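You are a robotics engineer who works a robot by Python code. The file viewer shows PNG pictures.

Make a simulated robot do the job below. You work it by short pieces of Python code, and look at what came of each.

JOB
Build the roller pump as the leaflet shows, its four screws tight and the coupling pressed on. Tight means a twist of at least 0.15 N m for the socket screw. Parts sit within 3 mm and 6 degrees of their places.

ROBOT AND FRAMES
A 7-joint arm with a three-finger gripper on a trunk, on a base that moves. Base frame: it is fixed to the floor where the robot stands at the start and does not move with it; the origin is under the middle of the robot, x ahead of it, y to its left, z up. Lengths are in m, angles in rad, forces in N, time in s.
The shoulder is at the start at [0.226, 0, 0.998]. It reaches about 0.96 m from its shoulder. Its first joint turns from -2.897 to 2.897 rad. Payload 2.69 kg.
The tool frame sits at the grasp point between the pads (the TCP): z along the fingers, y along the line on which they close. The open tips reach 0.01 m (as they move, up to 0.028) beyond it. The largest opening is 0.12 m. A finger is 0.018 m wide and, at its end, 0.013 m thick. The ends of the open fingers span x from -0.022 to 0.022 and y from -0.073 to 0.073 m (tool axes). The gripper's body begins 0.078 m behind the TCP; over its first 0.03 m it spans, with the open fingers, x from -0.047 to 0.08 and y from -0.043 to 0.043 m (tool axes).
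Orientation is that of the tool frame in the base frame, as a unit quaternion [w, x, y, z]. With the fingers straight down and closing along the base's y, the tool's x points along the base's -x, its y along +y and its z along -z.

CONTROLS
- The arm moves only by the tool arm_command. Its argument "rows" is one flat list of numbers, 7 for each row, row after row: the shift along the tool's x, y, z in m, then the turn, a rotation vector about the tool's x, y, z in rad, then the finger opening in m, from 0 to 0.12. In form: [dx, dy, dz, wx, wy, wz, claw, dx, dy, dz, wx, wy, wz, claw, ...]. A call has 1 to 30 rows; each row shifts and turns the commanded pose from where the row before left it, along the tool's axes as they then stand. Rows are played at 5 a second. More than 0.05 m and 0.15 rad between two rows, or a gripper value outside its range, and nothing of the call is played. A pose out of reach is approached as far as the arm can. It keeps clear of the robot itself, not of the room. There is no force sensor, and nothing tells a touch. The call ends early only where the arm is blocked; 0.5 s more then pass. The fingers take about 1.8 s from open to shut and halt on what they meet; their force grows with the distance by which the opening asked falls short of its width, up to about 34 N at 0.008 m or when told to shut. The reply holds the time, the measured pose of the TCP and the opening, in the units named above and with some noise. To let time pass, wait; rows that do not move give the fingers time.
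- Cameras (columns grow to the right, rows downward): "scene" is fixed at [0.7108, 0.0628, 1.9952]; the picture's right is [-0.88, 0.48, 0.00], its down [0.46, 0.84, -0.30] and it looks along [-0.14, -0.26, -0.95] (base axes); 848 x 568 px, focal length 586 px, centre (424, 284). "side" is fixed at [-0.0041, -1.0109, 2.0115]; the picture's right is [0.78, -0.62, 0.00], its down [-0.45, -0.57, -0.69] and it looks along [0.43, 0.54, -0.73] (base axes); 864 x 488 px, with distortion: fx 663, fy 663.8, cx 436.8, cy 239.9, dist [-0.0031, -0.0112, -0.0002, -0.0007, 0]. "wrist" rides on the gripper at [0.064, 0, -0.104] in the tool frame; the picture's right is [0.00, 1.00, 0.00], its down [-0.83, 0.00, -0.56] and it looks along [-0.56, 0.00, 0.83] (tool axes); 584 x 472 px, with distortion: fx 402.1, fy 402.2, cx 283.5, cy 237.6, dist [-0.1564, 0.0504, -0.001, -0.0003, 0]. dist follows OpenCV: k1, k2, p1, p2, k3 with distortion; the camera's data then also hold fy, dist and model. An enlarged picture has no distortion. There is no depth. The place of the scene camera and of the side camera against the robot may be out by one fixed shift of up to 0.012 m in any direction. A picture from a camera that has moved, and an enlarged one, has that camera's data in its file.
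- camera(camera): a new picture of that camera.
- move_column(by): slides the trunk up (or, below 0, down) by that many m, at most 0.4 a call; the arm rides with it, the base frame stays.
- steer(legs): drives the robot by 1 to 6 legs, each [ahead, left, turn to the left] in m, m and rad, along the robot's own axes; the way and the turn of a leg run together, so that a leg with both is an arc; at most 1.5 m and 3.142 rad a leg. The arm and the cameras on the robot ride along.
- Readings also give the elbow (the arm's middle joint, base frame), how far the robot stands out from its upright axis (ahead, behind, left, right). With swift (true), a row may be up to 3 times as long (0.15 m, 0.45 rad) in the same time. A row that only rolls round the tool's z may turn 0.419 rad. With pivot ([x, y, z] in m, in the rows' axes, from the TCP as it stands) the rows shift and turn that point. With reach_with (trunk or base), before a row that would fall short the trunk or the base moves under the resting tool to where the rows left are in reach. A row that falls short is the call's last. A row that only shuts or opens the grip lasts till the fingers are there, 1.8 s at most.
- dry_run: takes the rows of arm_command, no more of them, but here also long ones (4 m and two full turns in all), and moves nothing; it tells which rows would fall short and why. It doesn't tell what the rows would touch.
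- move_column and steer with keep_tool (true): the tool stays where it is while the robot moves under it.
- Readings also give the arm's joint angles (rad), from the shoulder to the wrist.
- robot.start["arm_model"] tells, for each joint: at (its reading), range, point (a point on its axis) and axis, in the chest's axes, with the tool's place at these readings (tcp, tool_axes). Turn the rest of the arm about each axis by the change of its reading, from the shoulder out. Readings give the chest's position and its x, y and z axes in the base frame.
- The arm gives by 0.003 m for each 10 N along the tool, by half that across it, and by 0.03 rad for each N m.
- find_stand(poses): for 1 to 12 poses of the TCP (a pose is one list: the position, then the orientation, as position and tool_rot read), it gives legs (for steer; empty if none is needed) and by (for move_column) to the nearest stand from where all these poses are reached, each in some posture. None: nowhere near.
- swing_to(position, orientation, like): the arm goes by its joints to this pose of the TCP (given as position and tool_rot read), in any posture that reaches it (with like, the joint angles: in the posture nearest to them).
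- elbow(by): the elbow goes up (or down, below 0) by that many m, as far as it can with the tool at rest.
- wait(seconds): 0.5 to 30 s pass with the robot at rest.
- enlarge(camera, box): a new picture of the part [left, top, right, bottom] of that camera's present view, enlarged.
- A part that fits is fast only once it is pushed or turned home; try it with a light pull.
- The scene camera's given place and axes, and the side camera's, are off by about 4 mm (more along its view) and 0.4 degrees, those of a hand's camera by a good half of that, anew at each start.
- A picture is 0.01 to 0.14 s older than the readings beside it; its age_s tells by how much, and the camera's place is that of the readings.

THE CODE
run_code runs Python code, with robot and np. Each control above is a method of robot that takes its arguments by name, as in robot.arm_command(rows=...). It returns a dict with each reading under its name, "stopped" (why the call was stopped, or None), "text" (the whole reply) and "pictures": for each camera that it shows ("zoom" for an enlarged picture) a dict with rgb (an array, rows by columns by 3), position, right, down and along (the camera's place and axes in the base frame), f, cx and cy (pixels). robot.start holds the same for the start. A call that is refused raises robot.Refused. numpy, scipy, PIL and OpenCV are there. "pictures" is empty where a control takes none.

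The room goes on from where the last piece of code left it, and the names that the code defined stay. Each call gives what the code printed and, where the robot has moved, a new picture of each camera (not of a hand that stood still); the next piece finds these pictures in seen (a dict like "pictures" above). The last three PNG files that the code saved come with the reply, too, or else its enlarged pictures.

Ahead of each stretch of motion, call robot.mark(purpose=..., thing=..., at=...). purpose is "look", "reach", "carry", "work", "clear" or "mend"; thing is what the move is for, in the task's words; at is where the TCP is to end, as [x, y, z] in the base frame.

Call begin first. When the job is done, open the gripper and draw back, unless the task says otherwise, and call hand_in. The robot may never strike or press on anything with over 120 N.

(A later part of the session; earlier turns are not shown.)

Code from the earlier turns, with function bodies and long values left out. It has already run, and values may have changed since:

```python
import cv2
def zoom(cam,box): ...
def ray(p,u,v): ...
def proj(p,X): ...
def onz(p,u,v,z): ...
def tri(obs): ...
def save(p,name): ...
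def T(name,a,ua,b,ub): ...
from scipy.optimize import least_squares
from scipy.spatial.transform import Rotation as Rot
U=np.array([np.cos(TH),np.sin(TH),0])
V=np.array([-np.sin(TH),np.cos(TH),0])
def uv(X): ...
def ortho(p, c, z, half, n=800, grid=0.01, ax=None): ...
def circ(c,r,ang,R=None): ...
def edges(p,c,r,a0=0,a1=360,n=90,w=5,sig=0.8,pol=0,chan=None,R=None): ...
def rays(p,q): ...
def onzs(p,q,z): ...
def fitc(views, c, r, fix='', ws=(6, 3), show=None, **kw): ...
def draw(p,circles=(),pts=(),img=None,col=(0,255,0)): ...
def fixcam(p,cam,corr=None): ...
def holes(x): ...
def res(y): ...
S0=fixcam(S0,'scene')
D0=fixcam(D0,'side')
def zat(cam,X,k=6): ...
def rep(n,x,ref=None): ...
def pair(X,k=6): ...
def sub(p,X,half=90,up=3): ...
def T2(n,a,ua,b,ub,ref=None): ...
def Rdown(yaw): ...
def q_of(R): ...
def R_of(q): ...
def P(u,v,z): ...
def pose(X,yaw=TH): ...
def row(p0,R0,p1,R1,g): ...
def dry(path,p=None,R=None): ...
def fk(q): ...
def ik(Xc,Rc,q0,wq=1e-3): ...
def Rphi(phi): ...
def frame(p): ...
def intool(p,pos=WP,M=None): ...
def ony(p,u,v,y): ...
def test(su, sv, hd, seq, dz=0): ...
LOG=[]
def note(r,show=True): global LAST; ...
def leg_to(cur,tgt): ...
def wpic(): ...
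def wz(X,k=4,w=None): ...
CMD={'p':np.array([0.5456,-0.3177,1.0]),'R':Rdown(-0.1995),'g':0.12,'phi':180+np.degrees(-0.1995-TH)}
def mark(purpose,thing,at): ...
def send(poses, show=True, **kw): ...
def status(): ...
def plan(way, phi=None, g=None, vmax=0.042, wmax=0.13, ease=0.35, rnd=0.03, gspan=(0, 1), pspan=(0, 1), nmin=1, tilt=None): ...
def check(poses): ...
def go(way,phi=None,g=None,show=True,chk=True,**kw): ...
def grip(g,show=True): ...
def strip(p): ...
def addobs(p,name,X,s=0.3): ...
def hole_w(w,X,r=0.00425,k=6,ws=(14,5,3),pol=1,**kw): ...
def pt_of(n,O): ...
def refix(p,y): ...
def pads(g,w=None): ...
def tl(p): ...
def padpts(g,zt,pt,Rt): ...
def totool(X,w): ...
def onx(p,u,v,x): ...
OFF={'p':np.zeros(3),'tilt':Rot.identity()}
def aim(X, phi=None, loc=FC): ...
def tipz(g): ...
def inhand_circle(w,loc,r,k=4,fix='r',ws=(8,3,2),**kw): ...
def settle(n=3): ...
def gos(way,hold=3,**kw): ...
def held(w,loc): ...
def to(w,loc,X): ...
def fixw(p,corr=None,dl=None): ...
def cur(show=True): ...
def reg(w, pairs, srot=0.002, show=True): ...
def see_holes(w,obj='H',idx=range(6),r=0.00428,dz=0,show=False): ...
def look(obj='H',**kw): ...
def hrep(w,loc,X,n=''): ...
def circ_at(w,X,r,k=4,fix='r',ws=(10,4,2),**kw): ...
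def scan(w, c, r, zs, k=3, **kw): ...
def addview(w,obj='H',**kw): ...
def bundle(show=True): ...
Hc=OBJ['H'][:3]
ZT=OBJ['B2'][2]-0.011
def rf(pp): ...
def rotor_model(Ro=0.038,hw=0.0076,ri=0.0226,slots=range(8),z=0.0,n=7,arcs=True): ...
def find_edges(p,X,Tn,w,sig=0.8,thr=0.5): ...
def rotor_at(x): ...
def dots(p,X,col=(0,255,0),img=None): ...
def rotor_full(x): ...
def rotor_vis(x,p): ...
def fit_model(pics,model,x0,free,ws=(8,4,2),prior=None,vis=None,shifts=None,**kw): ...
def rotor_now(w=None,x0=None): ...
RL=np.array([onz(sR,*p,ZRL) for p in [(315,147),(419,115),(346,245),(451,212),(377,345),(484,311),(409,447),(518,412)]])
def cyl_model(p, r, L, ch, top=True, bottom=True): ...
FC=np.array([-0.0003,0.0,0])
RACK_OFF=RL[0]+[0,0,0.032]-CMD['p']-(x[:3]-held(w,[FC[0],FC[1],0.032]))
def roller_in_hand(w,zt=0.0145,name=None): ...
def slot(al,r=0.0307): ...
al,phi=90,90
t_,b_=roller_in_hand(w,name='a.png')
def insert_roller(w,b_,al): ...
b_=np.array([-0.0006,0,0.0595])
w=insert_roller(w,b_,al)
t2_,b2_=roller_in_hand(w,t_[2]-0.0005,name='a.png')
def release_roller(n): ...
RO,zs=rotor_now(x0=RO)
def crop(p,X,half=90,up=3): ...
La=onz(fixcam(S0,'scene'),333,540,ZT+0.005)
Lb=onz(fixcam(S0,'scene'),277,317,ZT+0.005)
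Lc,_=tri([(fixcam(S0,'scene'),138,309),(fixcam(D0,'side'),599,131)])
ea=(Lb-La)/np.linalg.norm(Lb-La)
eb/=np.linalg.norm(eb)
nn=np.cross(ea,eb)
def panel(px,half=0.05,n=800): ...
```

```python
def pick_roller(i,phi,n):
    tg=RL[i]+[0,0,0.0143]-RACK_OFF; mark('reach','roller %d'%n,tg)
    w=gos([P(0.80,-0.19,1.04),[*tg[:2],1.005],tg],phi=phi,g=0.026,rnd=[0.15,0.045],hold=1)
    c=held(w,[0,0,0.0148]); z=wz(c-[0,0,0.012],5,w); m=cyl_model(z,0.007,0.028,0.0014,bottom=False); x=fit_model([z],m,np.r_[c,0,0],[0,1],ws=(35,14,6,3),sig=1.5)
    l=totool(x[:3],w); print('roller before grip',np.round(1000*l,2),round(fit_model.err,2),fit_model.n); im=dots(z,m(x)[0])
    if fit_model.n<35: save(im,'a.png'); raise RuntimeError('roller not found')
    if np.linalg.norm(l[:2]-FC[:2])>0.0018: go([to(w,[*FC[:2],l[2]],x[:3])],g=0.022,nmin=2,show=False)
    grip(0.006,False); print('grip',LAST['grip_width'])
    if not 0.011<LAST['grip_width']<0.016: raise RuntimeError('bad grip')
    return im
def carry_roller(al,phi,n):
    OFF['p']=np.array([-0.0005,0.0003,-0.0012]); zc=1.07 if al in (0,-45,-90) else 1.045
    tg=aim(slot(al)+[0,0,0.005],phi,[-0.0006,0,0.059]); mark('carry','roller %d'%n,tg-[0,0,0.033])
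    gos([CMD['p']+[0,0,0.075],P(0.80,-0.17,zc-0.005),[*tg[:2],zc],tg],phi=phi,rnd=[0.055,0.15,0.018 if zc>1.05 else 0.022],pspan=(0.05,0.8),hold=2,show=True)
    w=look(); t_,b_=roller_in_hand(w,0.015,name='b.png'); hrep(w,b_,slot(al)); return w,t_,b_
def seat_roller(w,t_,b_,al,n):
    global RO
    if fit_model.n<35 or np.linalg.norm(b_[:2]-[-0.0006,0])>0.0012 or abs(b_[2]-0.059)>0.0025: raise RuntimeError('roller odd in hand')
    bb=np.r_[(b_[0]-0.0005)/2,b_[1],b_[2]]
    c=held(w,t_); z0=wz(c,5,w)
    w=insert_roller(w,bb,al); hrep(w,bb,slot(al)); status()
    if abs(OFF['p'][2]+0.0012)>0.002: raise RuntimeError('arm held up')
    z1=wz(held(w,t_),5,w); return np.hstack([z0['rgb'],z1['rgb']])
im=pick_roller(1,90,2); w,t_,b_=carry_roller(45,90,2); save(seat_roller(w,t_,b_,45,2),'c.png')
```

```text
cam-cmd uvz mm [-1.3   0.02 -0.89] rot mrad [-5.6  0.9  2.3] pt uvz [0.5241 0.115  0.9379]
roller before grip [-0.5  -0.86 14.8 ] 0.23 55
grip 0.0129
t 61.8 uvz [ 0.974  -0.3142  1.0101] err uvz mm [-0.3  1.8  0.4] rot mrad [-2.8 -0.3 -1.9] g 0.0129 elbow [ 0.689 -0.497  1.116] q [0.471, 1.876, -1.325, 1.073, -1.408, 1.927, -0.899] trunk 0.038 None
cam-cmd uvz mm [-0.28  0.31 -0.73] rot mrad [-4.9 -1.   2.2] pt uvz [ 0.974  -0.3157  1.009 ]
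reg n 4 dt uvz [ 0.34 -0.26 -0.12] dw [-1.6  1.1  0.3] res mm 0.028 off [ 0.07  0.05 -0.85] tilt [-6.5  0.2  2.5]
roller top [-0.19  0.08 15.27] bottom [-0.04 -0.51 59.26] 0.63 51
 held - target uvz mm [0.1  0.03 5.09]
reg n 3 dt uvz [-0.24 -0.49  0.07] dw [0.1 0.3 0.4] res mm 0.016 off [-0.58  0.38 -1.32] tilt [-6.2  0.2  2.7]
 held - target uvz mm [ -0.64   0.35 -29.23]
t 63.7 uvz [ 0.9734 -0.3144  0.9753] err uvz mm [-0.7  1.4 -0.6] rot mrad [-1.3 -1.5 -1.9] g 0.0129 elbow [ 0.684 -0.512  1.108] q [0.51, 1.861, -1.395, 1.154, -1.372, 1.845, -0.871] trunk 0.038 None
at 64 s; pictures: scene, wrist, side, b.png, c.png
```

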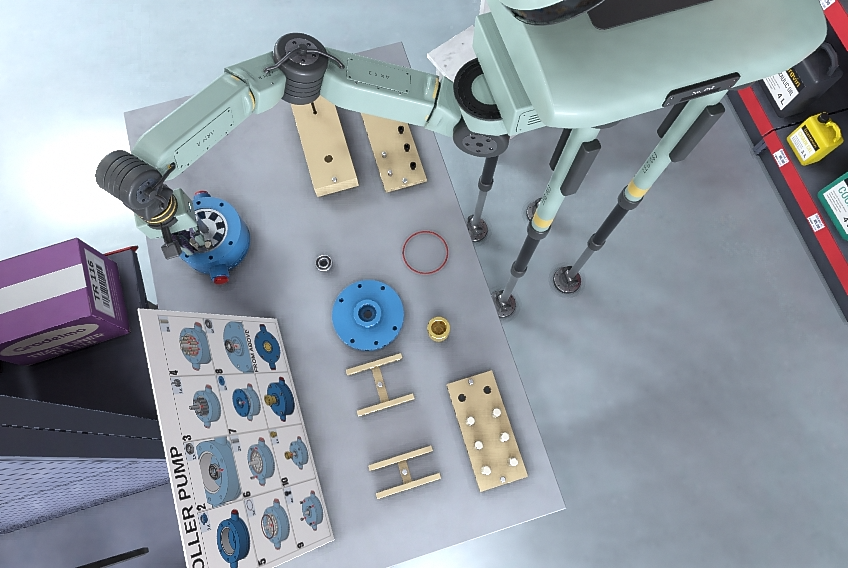

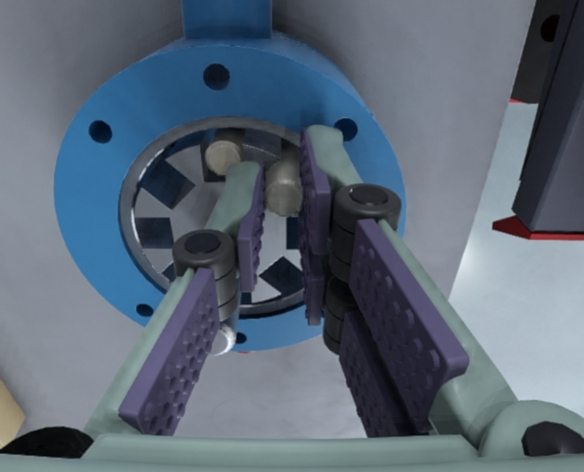

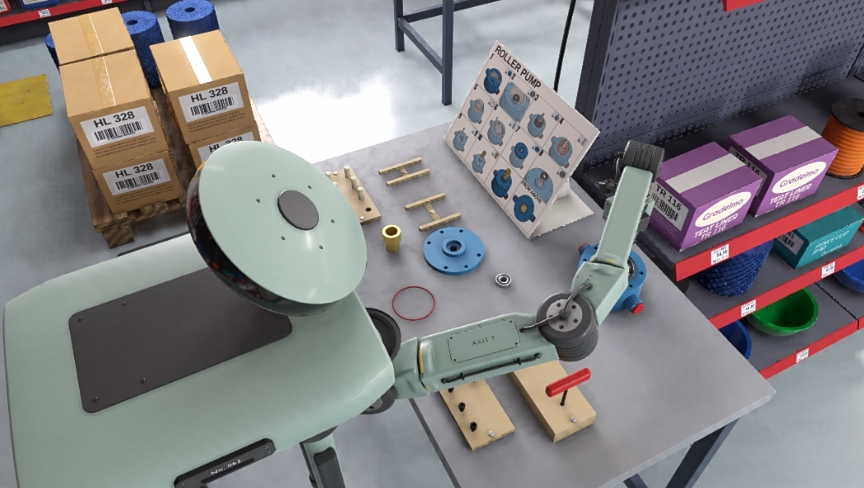

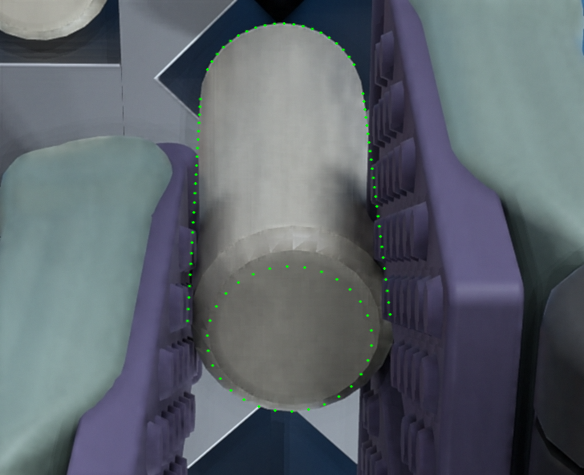

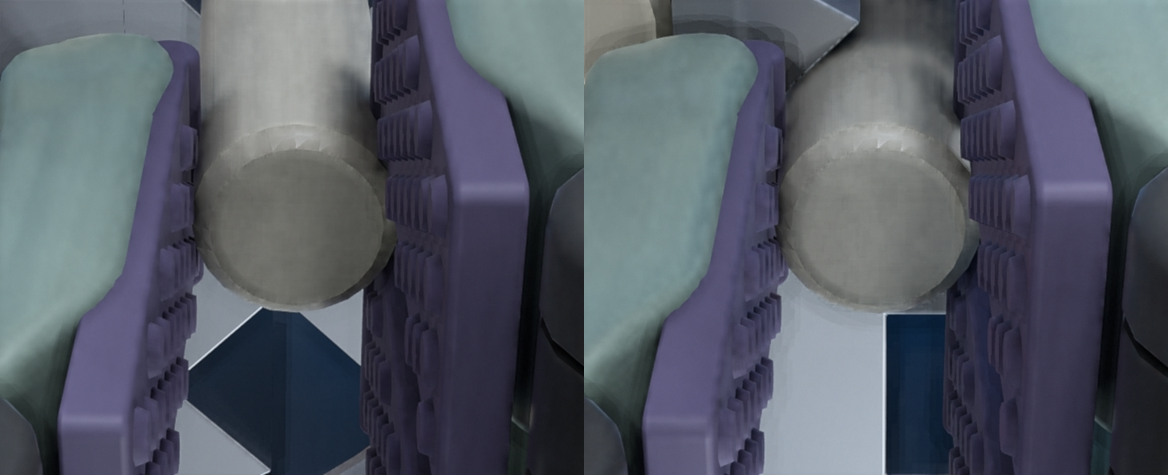

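```python
def cyl_model(p,r,L,ch,top=True,bottom=True,flat=False):
    def m(x):
        M=Rot.from_rotvec([x[3],x[4],0]).as_matrix(); ax=M[:,2]; c=np.array(x[:3]); rr=x[5] if len(x)>5 else r
        d=p['position']-c; d-=ax*(d@ax); D=np.linalg.norm(d); e1=d/D; e2=np.cross(ax,e1); a=np.arccos(rr/D); X=[];Tn=[]
        def arc(cc,r_,ts):
            for t in ts: X.append(cc+r_*(np.cos(t)*e1+np.sin(t)*e2)); Tn.append(-np.sin(t)*e1+np.cos(t)*e2)
        for sg in (1,-1):
            for s in np.linspace(ch+0.0005,L-ch-0.0005,24): X.append(c-ax*s+rr*(np.cos(a)*e1+sg*np.sin(a)*e2)); Tn.append(ax)
        if bottom: arc(c-ax*(L-ch),rr,np.linspace(-1.1,1.1,20))
        if top: arc(c-ax*ch,rr,np.pi+np.linspace(-1.2,1.2,30))
        if flat: arc(c,rr-ch,np.linspace(0,2*np.pi,30,endpoint=False))
        return np.array(X),np.array(Tn)
    return m
def after(n,name='a.png'):
    global RO
    release_roller(n); RO,zs=rotor_now(x0=RO); return sub(zs,Hc,150,2)['rgb']
save(after(2),'a.png')
im=pick_roller(2,135,3); w,t_,b_=carry_roller(135,135,3); save(seat_roller(w,t_,b_,135,3),'c.png')
```

```text
rotor uv [-0.08 -0.25] yaw deg 0.3 0.2497147164126323 189
cam-cmd uvz mm [ 0.48 -1.21  0.27] rot mrad [-0.9 -1.7  8. ] pt uvz [0.5757 0.1578 0.939 ]
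roller before grip [-0.22 -0.07 14.8 ] 0.26 62
grip 0.013
t 75.9 uvz [ 0.9302 -0.3143  1.0079] err uvz mm [ 0.2  1.7 -1.8] rot mrad [-1.3  2.5  0.7] g 0.013 elbow [ 0.665 -0.537  1.128] q [0.602, 1.92, -1.342, 1.309, -1.279, 1.871, -1.566] trunk 0.038 None
cam-cmd uvz mm [ 0.57  1.43 -2.63] rot mrad [-0.9 -1.5  4.7] pt uvz [ 0.9306 -0.3146  1.0071]
reg n 4 dt uvz [-0.42 -0.31  0.1 ] dw [-1.9  1.8  1.5] res mm 0.026 off [ 0.15  1.12 -2.54] tilt [-2.8  0.3  6.2]
roller top [ 0.78  0.23 14.66] bottom [ 0.09 -0.13 58.65] 0.32 68
 held - target uvz mm [0.1  1.15 4.01]
reg n 4 dt uvz [ 0.59 -0.58 -0.89] dw [-2.1  2.1  1.1] res mm 0.03 off [-0.36  0.6  -1.39] tilt [-2.   0.4  6. ]
 held - target uvz mm [ -0.52  -0.47 -27.01]
t 77.6 uvz [ 0.9294 -0.3149  0.9768] err uvz mm [-0.3  2.1 -0.8] rot mrad [0.6 1.9 0.7] g 0.013 elbow [ 0.667 -0.542  1.11 ] q [0.627, 1.876, -1.363, 1.374, -1.302, 1.826, -1.543] trunk 0.038 None
at 78 s; pictures: scene, wrist, side, a.png, b.png, c.png
```

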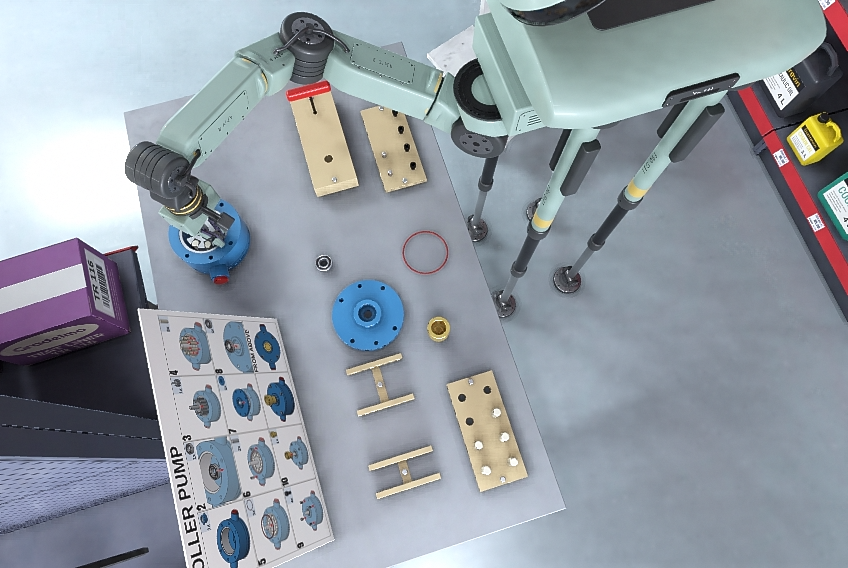

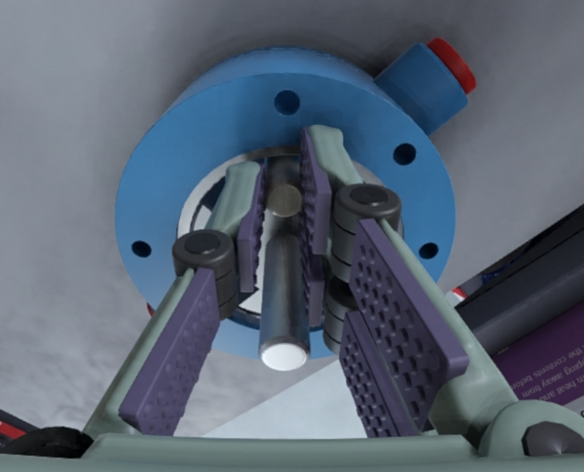

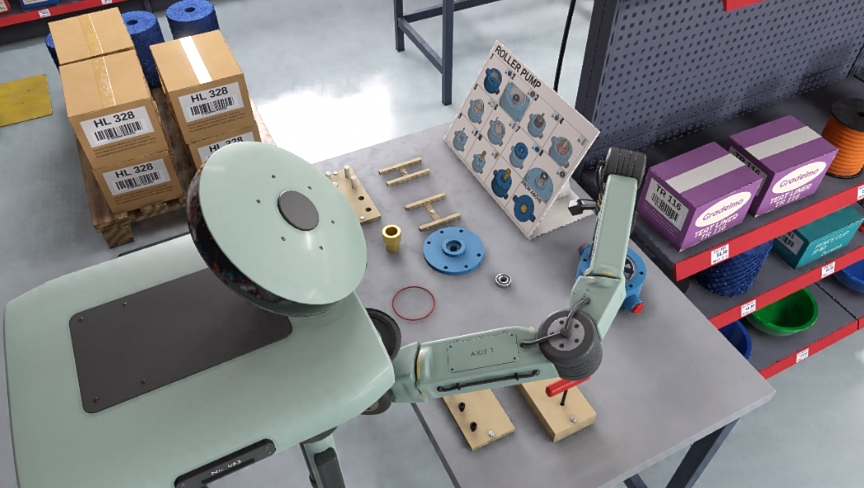

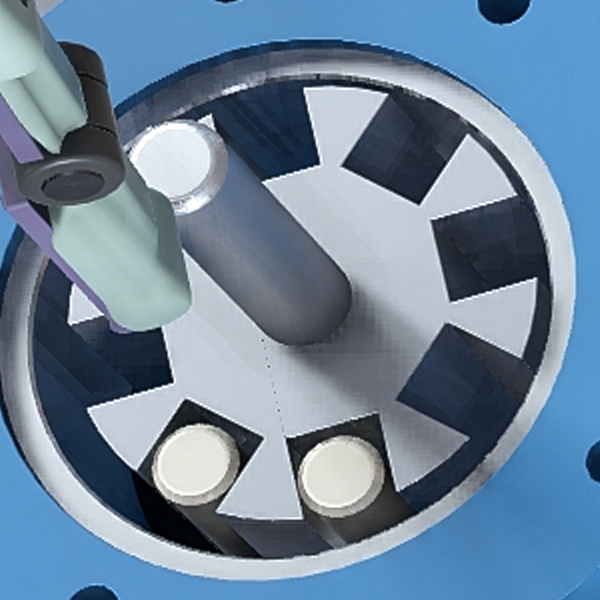

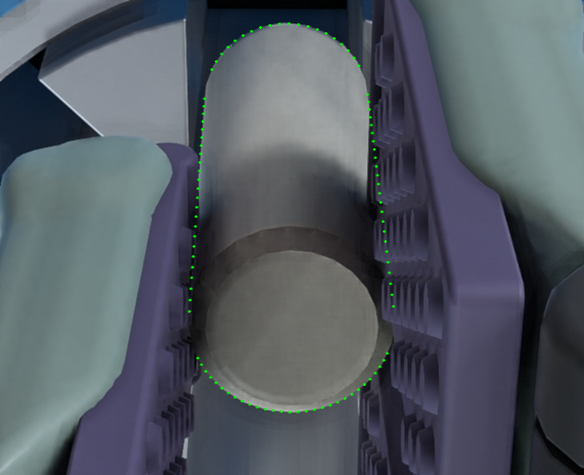

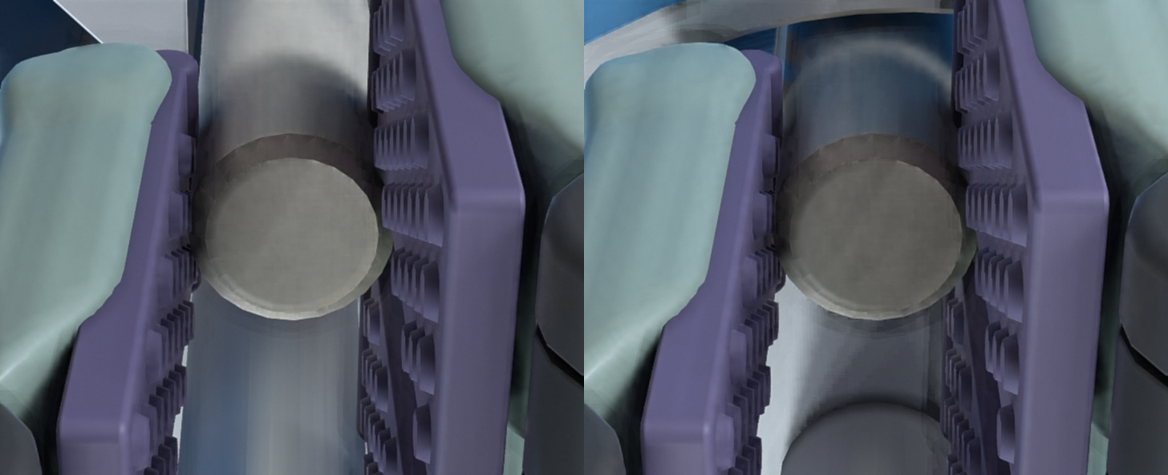

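```python
def insert_roller(w,b_,al):
    t1=to(w,b_,slot(al)+[0,0,0.001]); steady=-0.0004*U+0.0004*V+np.array([0,0,-0.0013]); t1=t1+0.5*(OFF['p']-steady)
    t2=np.r_[t1[:2],Hc[2]+0.0015+0.028+0.0013]
    p1,_=plan([t1,t1-[0,0,0.005]],vmax=0.003,rnd=0.001,ease=0)
    last=p1[-1]; p2=[(last[0]+(t2-last[0])*s,last[1],last[2]) for s in (0.3,0.65,0.9,1.0,1.0)]
    send(p1+p2,False); cur(False); w=look(); return w
save(after(3),'a.png')
im=pick_roller(3,180,4); w,t_,b_=carry_roller(180,180,4); save(seat_roller(w,t_,b_,180,4),'c.png')
```

```text
rotor uv [-0.08 -0.23] yaw deg 0.26 0.2614359724296799 189
cam-cmd uvz mm [-0.23  1.21 -1.13] rot mrad [ 0.5 -3.4  7. ] pt uvz [0.5259 0.1608 0.9376]
roller before grip [ 0.65 -1.39 14.8 ] 0.46 55
grip 0.0127
t 89.8 uvz [ 0.9212 -0.3363  1.0099] err uvz mm [0.2 1.9 0.2] rot mrad [ 0.2 -2.   2.4] g 0.0127 elbow [ 0.661 -0.555  1.116] q [0.66, 1.876, -1.274, 1.363, -1.318, 1.911, -2.347] trunk 0.038 None
cam-cmd uvz mm [ 0.24  0.53 -1.61] rot mrad [ 0.1 -5.1  6.7] pt uvz [ 0.9212 -0.3376  1.0081]
reg n 4 dt uvz [-0.87  0.36  0.07] dw [-0.4 -0.3 -0.6] res mm 0.015 off [-0.63  0.89 -1.54] tilt [-0.3 -5.5  6.1]
roller top [ 1.22  0.4  12.95] bottom [ 1.52 -0.75 56.94] 0.39 67
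 held - target uvz mm [-1.88 -0.08  6.71]
Traceback (most recent call last):
  File "code48", line 9, in <module>
    im=pick_roller(3,180,4); w,t_,b_=carry_roller(180,180,4); save(seat_roller(w,t_,b_,180,4),'c.png')
                                                                   ~~~~~~~~~~~^^^^^^^^^^^^^^^
  File "code46", line 19, in seat_roller
    if fit_model.n<35 or np.linalg.norm(b_[:2]-[-0.0006,0])>0.0012 or abs(b_[2]-0.059)>0.0025: raise RuntimeError('roller odd in hand')
                                                                                               ^^^^^^^^^^^^^^^^^^^^^^^^^^^^^^^^^^^^^^^^
RuntimeError: roller odd in hand
at 90 s; pictures: scene, wrist, side, a.png, b.png
```

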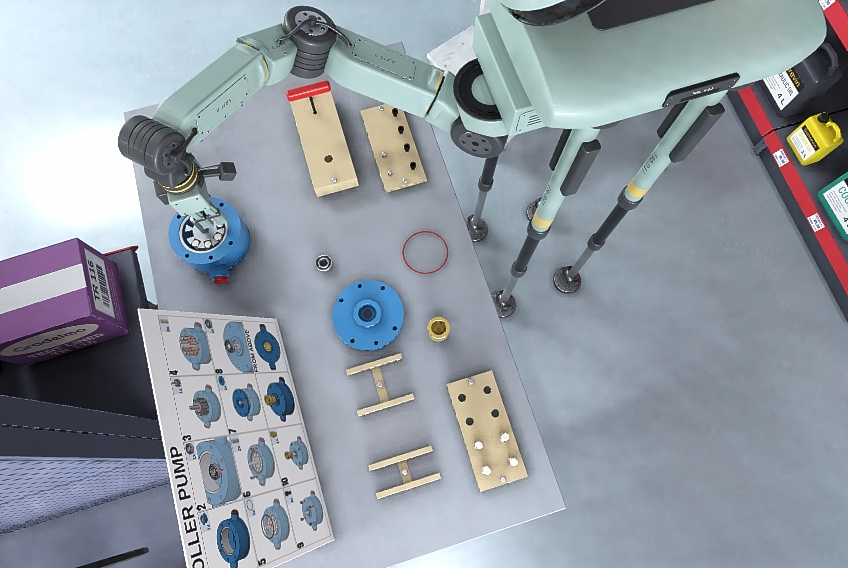

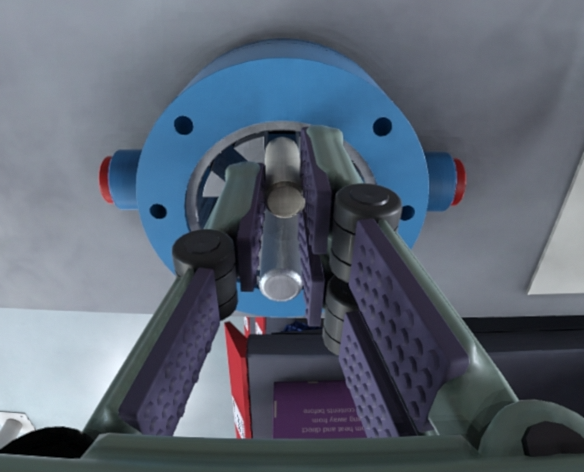

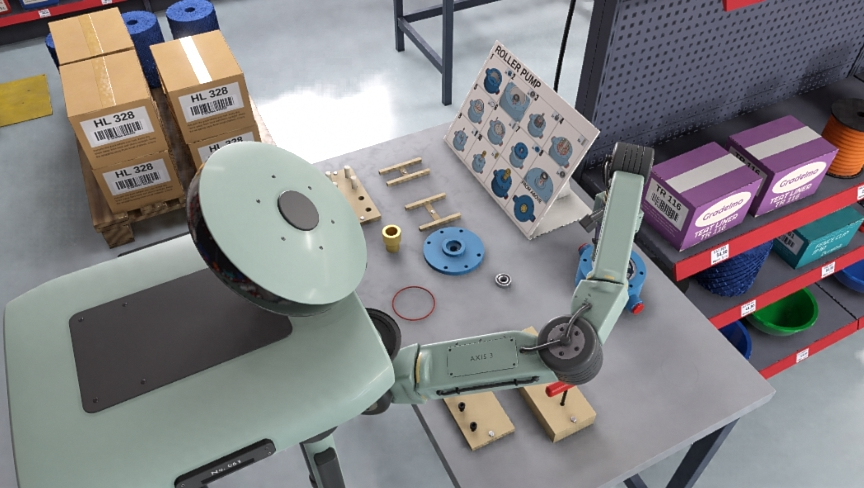

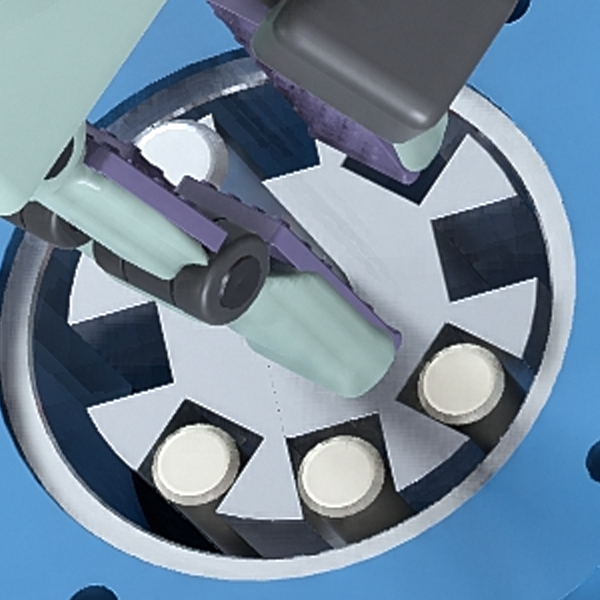

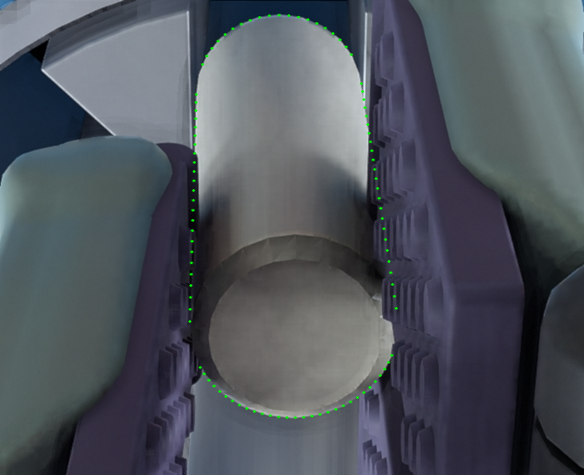

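```python
def cyl2(w,c,r,L,ch,zsig=0.001,k=5,name=None,ws=(14,6,3),cams=('scene',),tsig=0.03,top=True,lo=0.0):
    z=wz(c-[0,0,L*0.4],k,w); ps=[z]+[sub(zat(cn,c),c-[0,0,L/2],90,3) for cn in cams]
    ms=[cyl_model(z,r,L,ch,top=top)]+[cyl_model(p,r,L,ch,top=False) for p in ps[1:]]; x=np.r_[c,0,0]
    for w_ in ws:
        E=[find_edges(p,*m(x),w_,sig=1.5,thr=0.25) for p,m in zip(ps,ms)]
        def res(x):
            r_=[np.sum((proj(p,m(x)[0])-e)*n,1)[ok]*(1 if j==0 else 0.6) for j,(p,m,(e,n,ok)) in enumerate(zip(ps,ms,E))]
            return np.r_[np.concatenate(r_),(x[2]-c[2])/zsig,x[3:5]/tsig]
        s=least_squares(res,x,loss='cauchy',f_scale=0.8,x_scale=1e-3); x=s.x
    b=x[:3]+Rot.from_rotvec([x[3],x[4],0]).apply([0,0,-L]); t_,b_=totool(x[:3],w),totool(b,w)
    print('top',np.round(1000*t_,2),'bottom',np.round(1000*b_,2),'med',round(float(np.median(np.abs(s.fun))),2),'n',int((np.abs(s.fun)<1).sum()))
    if name: save(np.hstack([dots(p,m(x)[0])[:472] for p,m in zip(ps,ms)]),name)
    return t_,b_
t_,b_=cyl2(w,held(w,[0.0007,0.0003,0.0142]),0.007,0.044,0.0014,name='a.png'); hrep(w,b_,slot(180))
```

```text
top [ 0.7   0.45 13.78] bottom [ 1.28 -0.75 57.76] med 0.65 n 114
 held - target uvz mm [-1.64 -0.08  5.9 ]
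at 90 s; pictures: a.png
```

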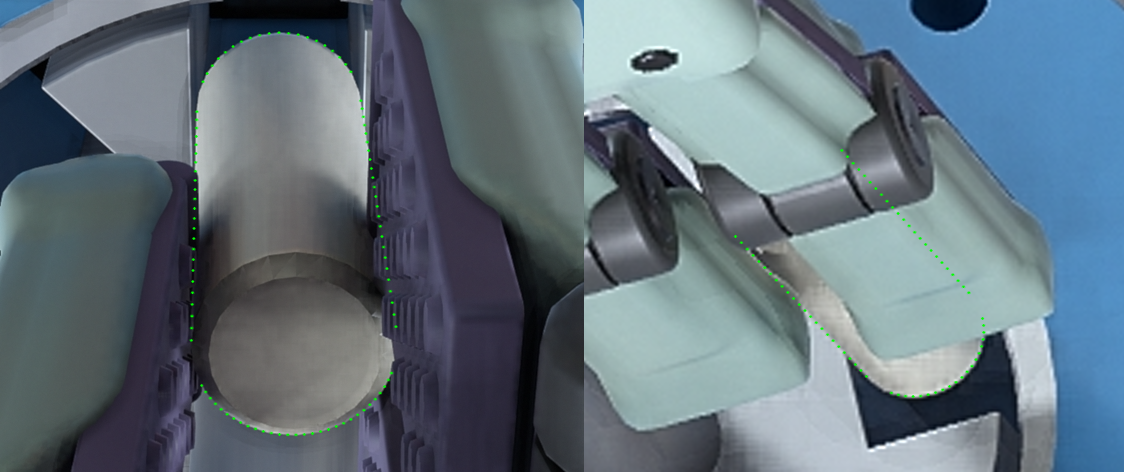

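```python
def seat_roller(w,t_,b_,al,n):
    if np.linalg.norm(b_[:2])>0.0025 or np.linalg.norm((b_-t_)[:2])>0.0016 or abs(b_[2]-0.059)>0.003: raise RuntimeError('roller odd in hand')
    bb=np.r_[(0.8*b_+0.2*t_)[:2],b_[2]]
    z0=wz(held(w,t_),5,w)
    w=insert_roller(w,bb,al); hrep(w,bb,slot(al)); status()
    if abs(OFF['p'][2]+0.0012)>0.002: raise RuntimeError('arm held up')
    z1=wz(held(w,t_),5,w); return np.hstack([z0['rgb'],z1['rgb']])
save(seat_roller(w,t_,b_-[0.0002,0,0],180,4),'c.png')
```

```text
reg n 4 dt uvz [-0.04 -0.48  0.21] dw [-0.9 -0.2 -0.1] res mm 0.011 off [ 0.31  1.05 -1.88] tilt [-0.4 -5.8  6.1]
 held - target uvz mm [  0.84   0.4  -27.84]
t 91.8 uvz [ 0.9217 -0.338   0.9768] err uvz mm [-0.5  0.1  0.5] rot mrad [ 0.2 -2.   2.4] g 0.0127 elbow [ 0.657 -0.559  1.113] q [0.689, 1.88, -1.361, 1.417, -1.29, 1.815, -2.346] trunk 0.038 None
at 92 s; pictures: scene, wrist, side, c.png
```

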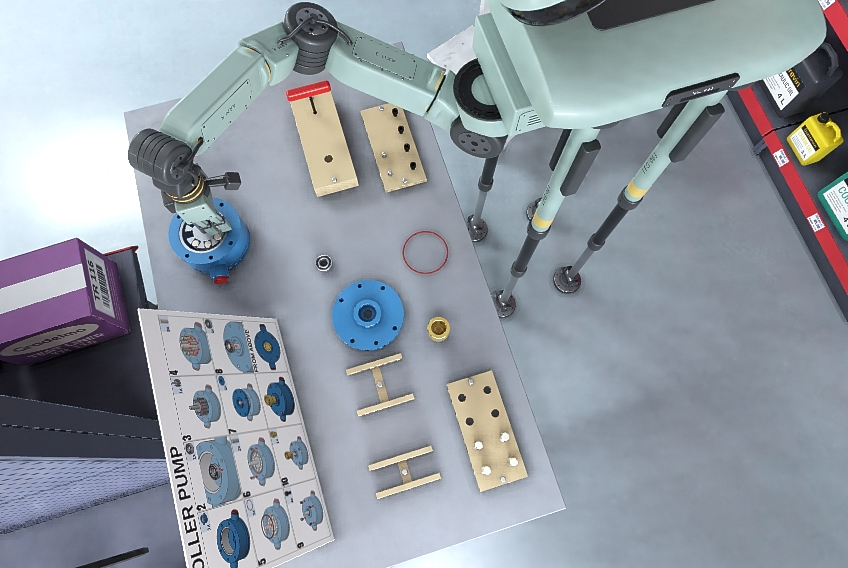

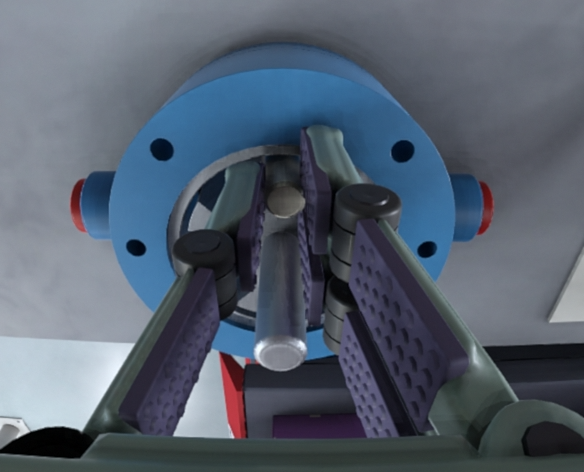

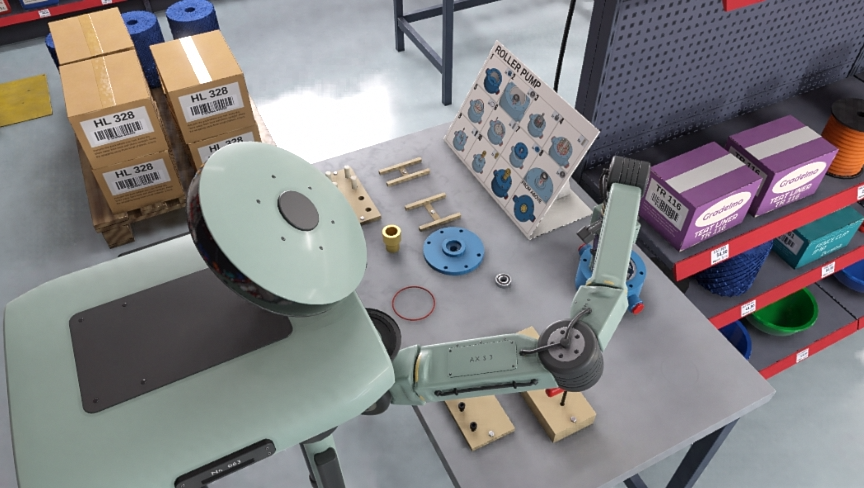

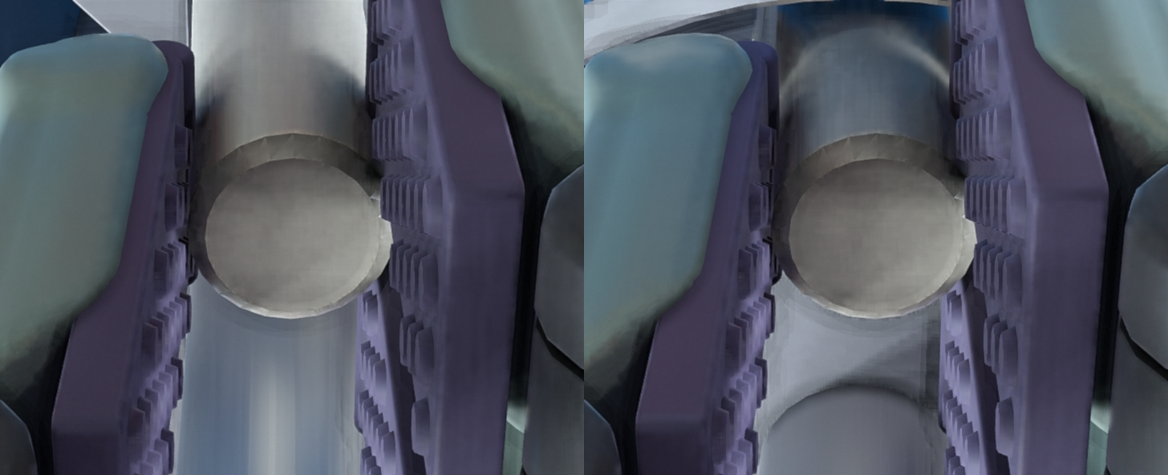

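```python
def pick_roller(i,phi,n):
    tg=RL[i]+[0,0,0.0143]-RACK_OFF; mark('reach','roller %d'%n,tg)
    w=gos([P(0.80,-0.19,1.04),[*tg[:2],1.005],tg+[0,0,0.006]],phi=phi,g=0.026,rnd=[0.15,0.045],hold=2,pspan=(0,0.85))
    c=held(w,[0,0,0.0208]); z=wz(c-[0,0,0.012],5,w); m=cyl_model(z,0.007,0.028,0.0014,bottom=False); x=fit_model([z],m,np.r_[c,0,0],[0,1],ws=(35,14,6,3),sig=1.5)
    l=totool(x[:3],w); print('roller before grip',np.round(1000*l,2),round(fit_model.err,2),fit_model.n); im=dots(z,m(x)[0])
    if fit_model.n<35: save(im,'a.png'); raise RuntimeError('roller not found')
    go([to(w,[0,0.0001,0.0148],x[:3])],g=0.021,nmin=2,show=False)
    grip(0.006,False); print('grip',LAST['grip_width'])
    if not 0.011<LAST['grip_width']<0.016: raise RuntimeError('bad grip')
    return im
def carry_roller(al,phi,n):
    OFF['p']=np.array([-0.0003,0.0005,-0.0012]); zc=1.07 if al in (0,-45,-90) else 1.045
    tg=aim(slot(al)+[0,0,0.005],phi,[0,0,0.059]); mark('carry','roller %d'%n,tg-[0,0,0.033])
    gos([CMD['p']+[0,0,0.075],P(0.80,-0.17,zc-0.005),[*tg[:2],zc],tg],phi=phi,rnd=[0.055,0.15,0.018 if zc>1.05 else 0.022],pspan=(0.05,0.8),hold=3,show=True)
    w=look(); t_,b_=cyl2(w,held(w,[0.0002,0.0002,0.0148]),0.007,0.044,0.0014,zsig=0.0005,name='b.png'); hrep(w,b_,slot(al)); return w,t_,b_
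save(after(4),'a.png')
im=pick_roller(4,45,5); w,t_,b_=carry_roller(0,45,5); save(seat_roller(w,t_,b_,0,5),'c.png')
```

```text
rotor uv [-0.08  0.06] yaw deg -0.22 0.24418582119955143 181
cam-cmd uvz mm [-1.96 -0.02 -0.53] rot mrad [2.1 2.7 7.4] pt uvz [0.5742 0.2035 0.9442]
roller before grip [ 0.96 -0.96 20.8 ] 0.23 77
grip 0.0124
t 106.3 uvz [ 0.9832 -0.3367  1.0086] err uvz mm [ 0.3  1.3 -1.1] rot mrad [3.5 1.9 1.9] g 0.0124 elbow [ 0.685 -0.499  1.118] q [0.49, 1.899, -1.368, 1.026, -1.379, 1.906, -0.183] trunk 0.038 None
cam-cmd uvz mm [-1.23  0.09 -0.91] rot mrad [2.1 2.7 6.3] pt uvz [ 0.9816 -0.338   1.0088]
reg n 3 dt uvz [ 0.79 -0.03 -0.45] dw [-0.1  0.1  0.6] res mm 0.004 off [-0.44  0.06 -1.36] tilt [2.  2.8 7. ]
top [-0.16  0.02 14.21] bottom [-0.18  0.63 58.2 ] med 0.65 n 97
 held - target uvz mm [ 0.11 -0.83  5.63]
reg n 3 dt uvz [ 0.89 -0.73 -0.46] dw [-0.3  0.6  0.8] res mm 0.014 off [-0.25  0.34 -0.85] tilt [1.8 1.6 6.4]
 held - target uvz mm [  0.24   0.11 -27.25]
t 108.2 uvz [ 0.9829 -0.3355  0.9769] err uvz mm [0.1 2.  0.6] rot mrad [1.8 0.9 1.9] g 0.0124 elbow [ 0.684 -0.513  1.103] q [0.52, 1.854, -1.384, 1.103, -1.391, 1.857, -0.152] trunk 0.038 None
at 108 s; pictures: scene, wrist, side, a.png, b.png, c.png
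```

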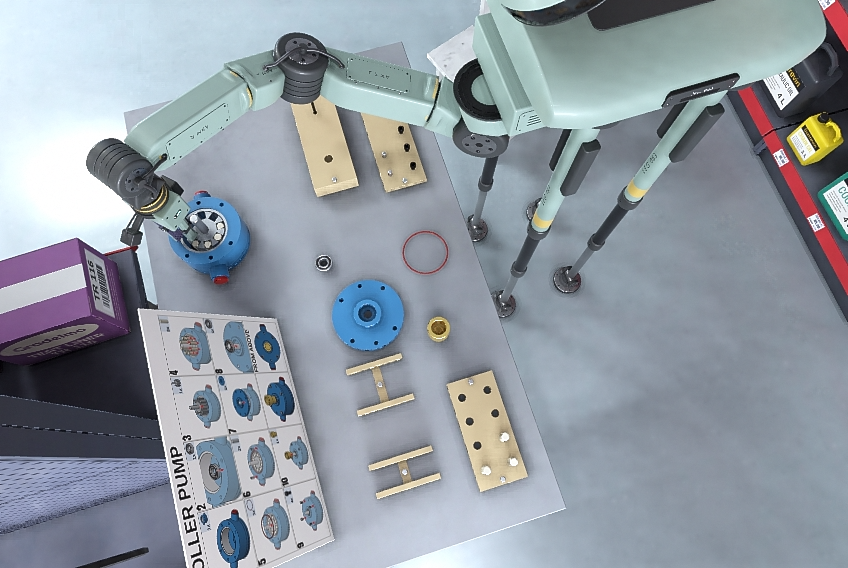

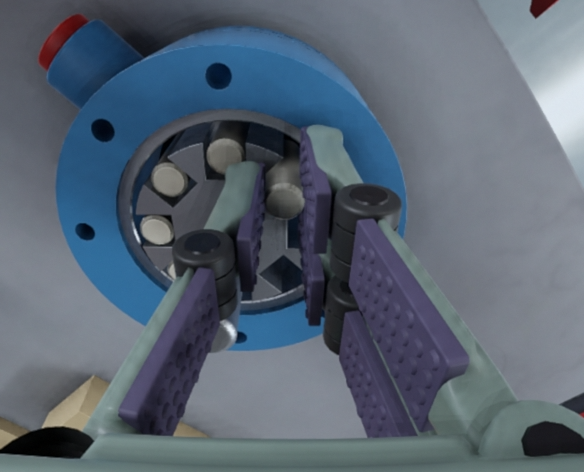

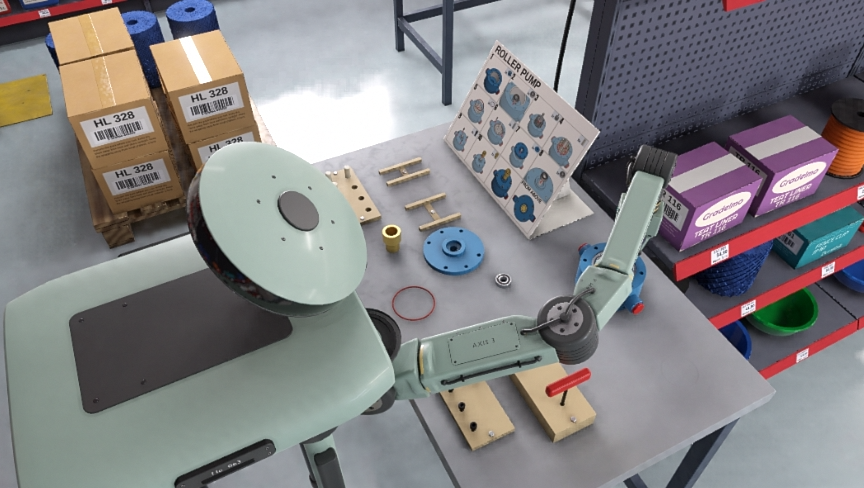

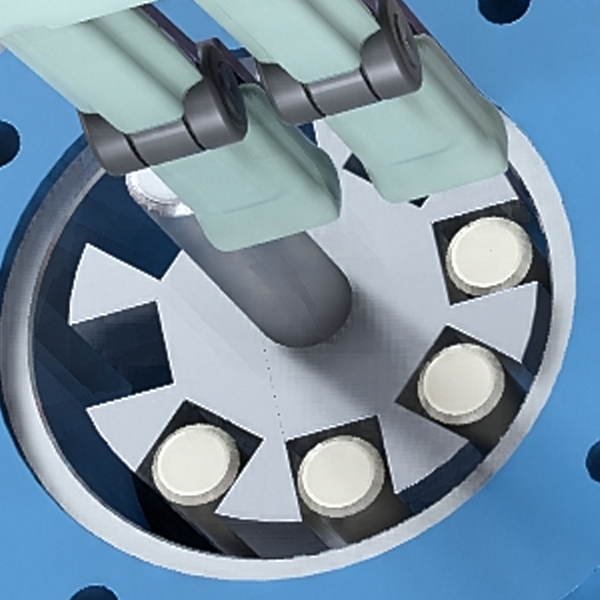

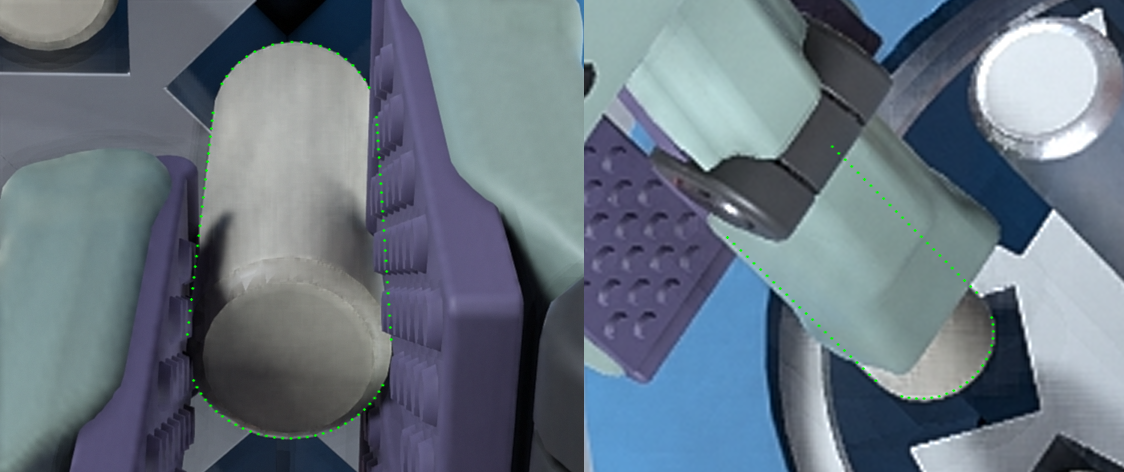

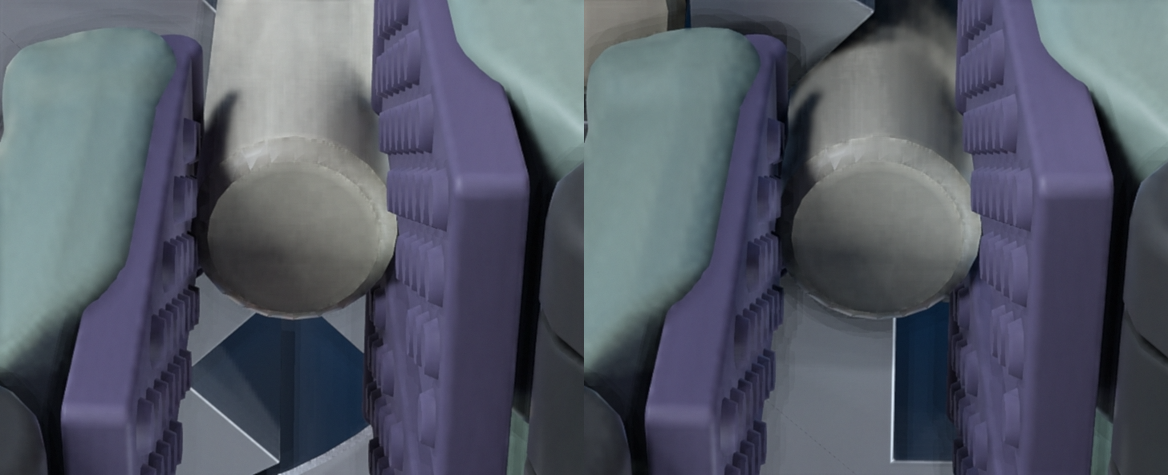

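```python
save(after(5),'a.png')
im=pick_roller(5,90,6); w,t_,b_=carry_roller(-45,90,6); save(seat_roller(w,t_,b_,-45,6),'c.png')
```

```text
rotor uv [-0.07  0.04] yaw deg -0.18 0.2416666159052216 210
cam-cmd uvz mm [-0.26  1.02  0.86] rot mrad [1.3 3.  6. ] pt uvz [0.5264 0.2052 0.9456]
roller before grip [ 1.02 -1.26 20.81] 0.56 50
grip 0.0127
t 122.2 uvz [ 0.9752 -0.3586  1.011 ] err uvz mm [1.4 1.2 1.3] rot mrad [1.3 1.5 1. ] g 0.0059 elbow [ 0.679 -0.518  1.119] q [0.555, 1.89, -1.344, 1.086, -1.381, 1.913, -0.97] trunk 0.038 None
cam-cmd uvz mm [-0.01 -0.17 -0.67] rot mrad [-2.8  1.8  6.2] pt uvz [ 0.9738 -0.3599  1.0091]
few holes 1
top [-1.64 -0.67 16.06] bottom [-0.85  1.77 59.98] med 0.76 n 67
 held - target uvz mm [ 2.05 -1.61  4.55]
Traceback (most recent call last):
  File "code52", line 3, in <module>
    im=pick_roller(5,90,6); w,t_,b_=carry_roller(-45,90,6); save(seat_roller(w,t_,b_,-45,6),'c.png')
                                                                 ~~~~~~~~~~~^^^^^^^^^^^^^^^
  File "code50", line 3, in seat_roller
    if np.linalg.norm(b_[:2])>0.0025 or np.linalg.norm((b_-t_)[:2])>0.0016 or abs(b_[2]-0.059)>0.003: raise RuntimeError('roller odd in hand')
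                                                                                                      ^^^^^^^^^^^^^^^^^^^^^^^^^^^^^^^^^^^^^^^^
RuntimeError: roller odd in hand
at 122 s; pictures: scene, wrist, side, a.png, b.png
```

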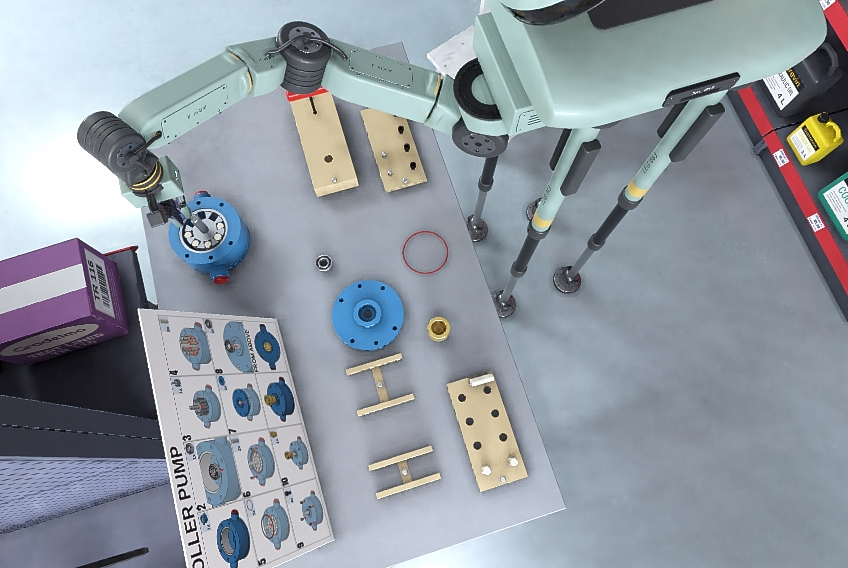

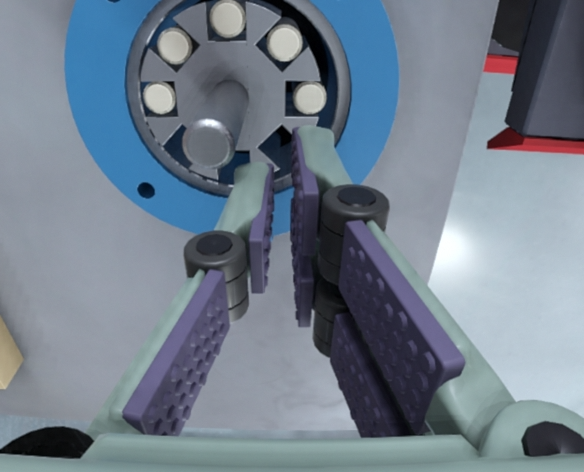

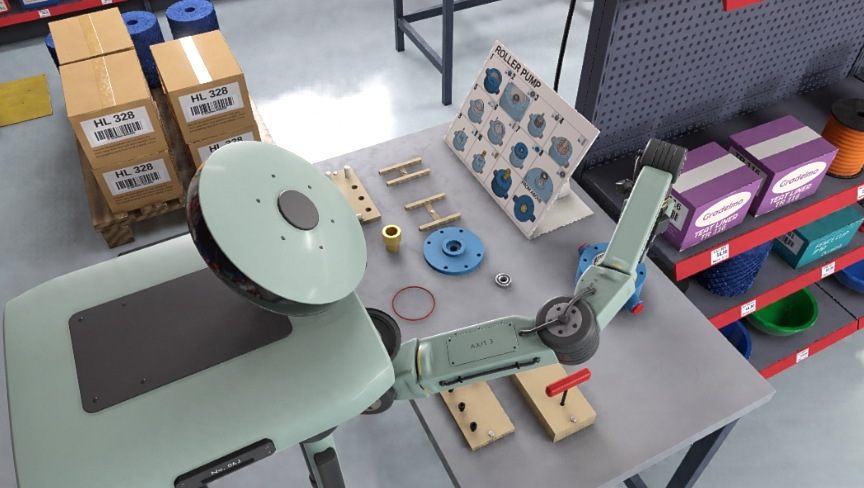

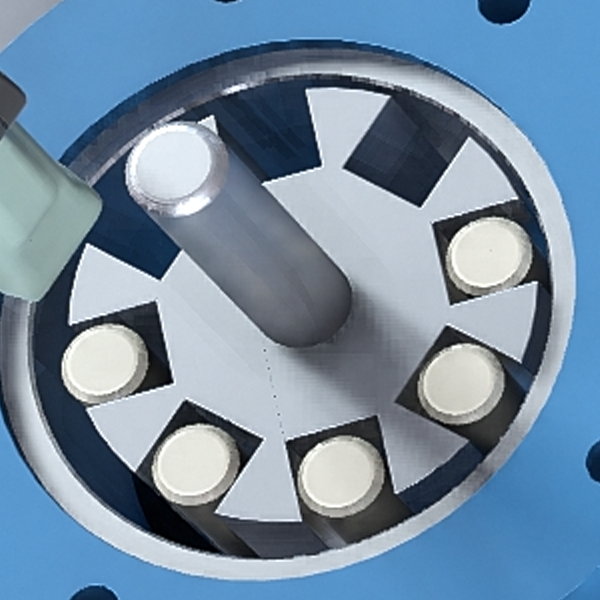

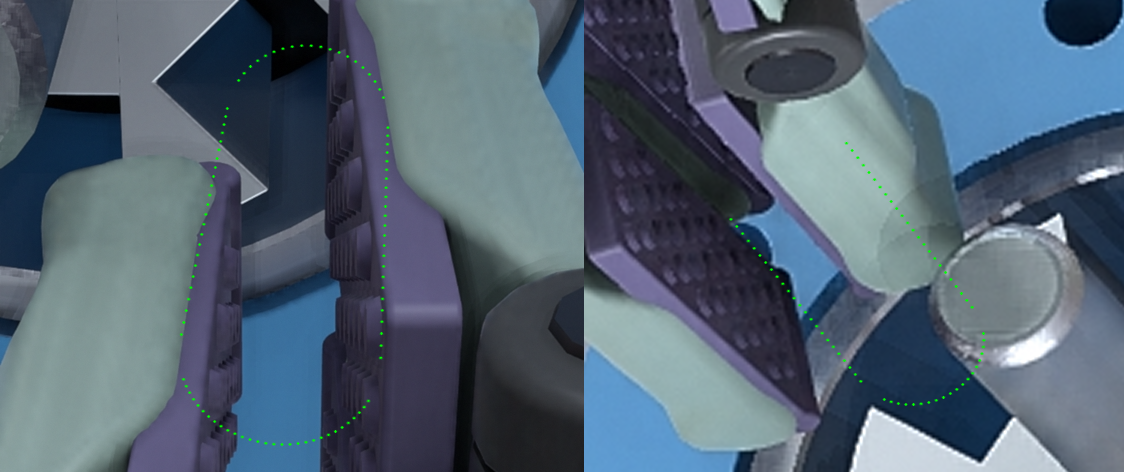

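```python
X=onz(fixcam(S0,'scene'),482,380,0.897); print(X,uv(X))
pp=pair(X); save(np.hstack([sub(p,X,130,3)['rgb'] for p in pp]),'a.png'); save(ortho(pp[0],X,0.897,0.06),'b.png'); save(im,'c.png')
for l in LOG[-8:]: print(l['t'],l['position'],l['grip_width'],l['stopped'])
```

```text
[ 0.5363 -0.0122  0.897 ] [0.528  0.0949]
106.3 [0.8963, -0.526, 1.0086] 0.0124 None
108.2 [0.8963, -0.5247, 0.9769] 0.0124 None
108.9 [0.8963, -0.5247, 0.9769] 0.0207 None
110.2 [0.896, -0.5262, 1.0389] 0.0207 None
115.0 [0.556, 0.0951, 0.9462] 0.025 None
115.7 [0.5554, 0.0964, 0.9392] 0.0212 None
116.9 [0.5555, 0.0965, 0.9392] 0.0127 None
122.2 [0.8841, -0.5458, 1.011] 0.0059 None
at 122 s; pictures: a.png, b.png, c.png
```

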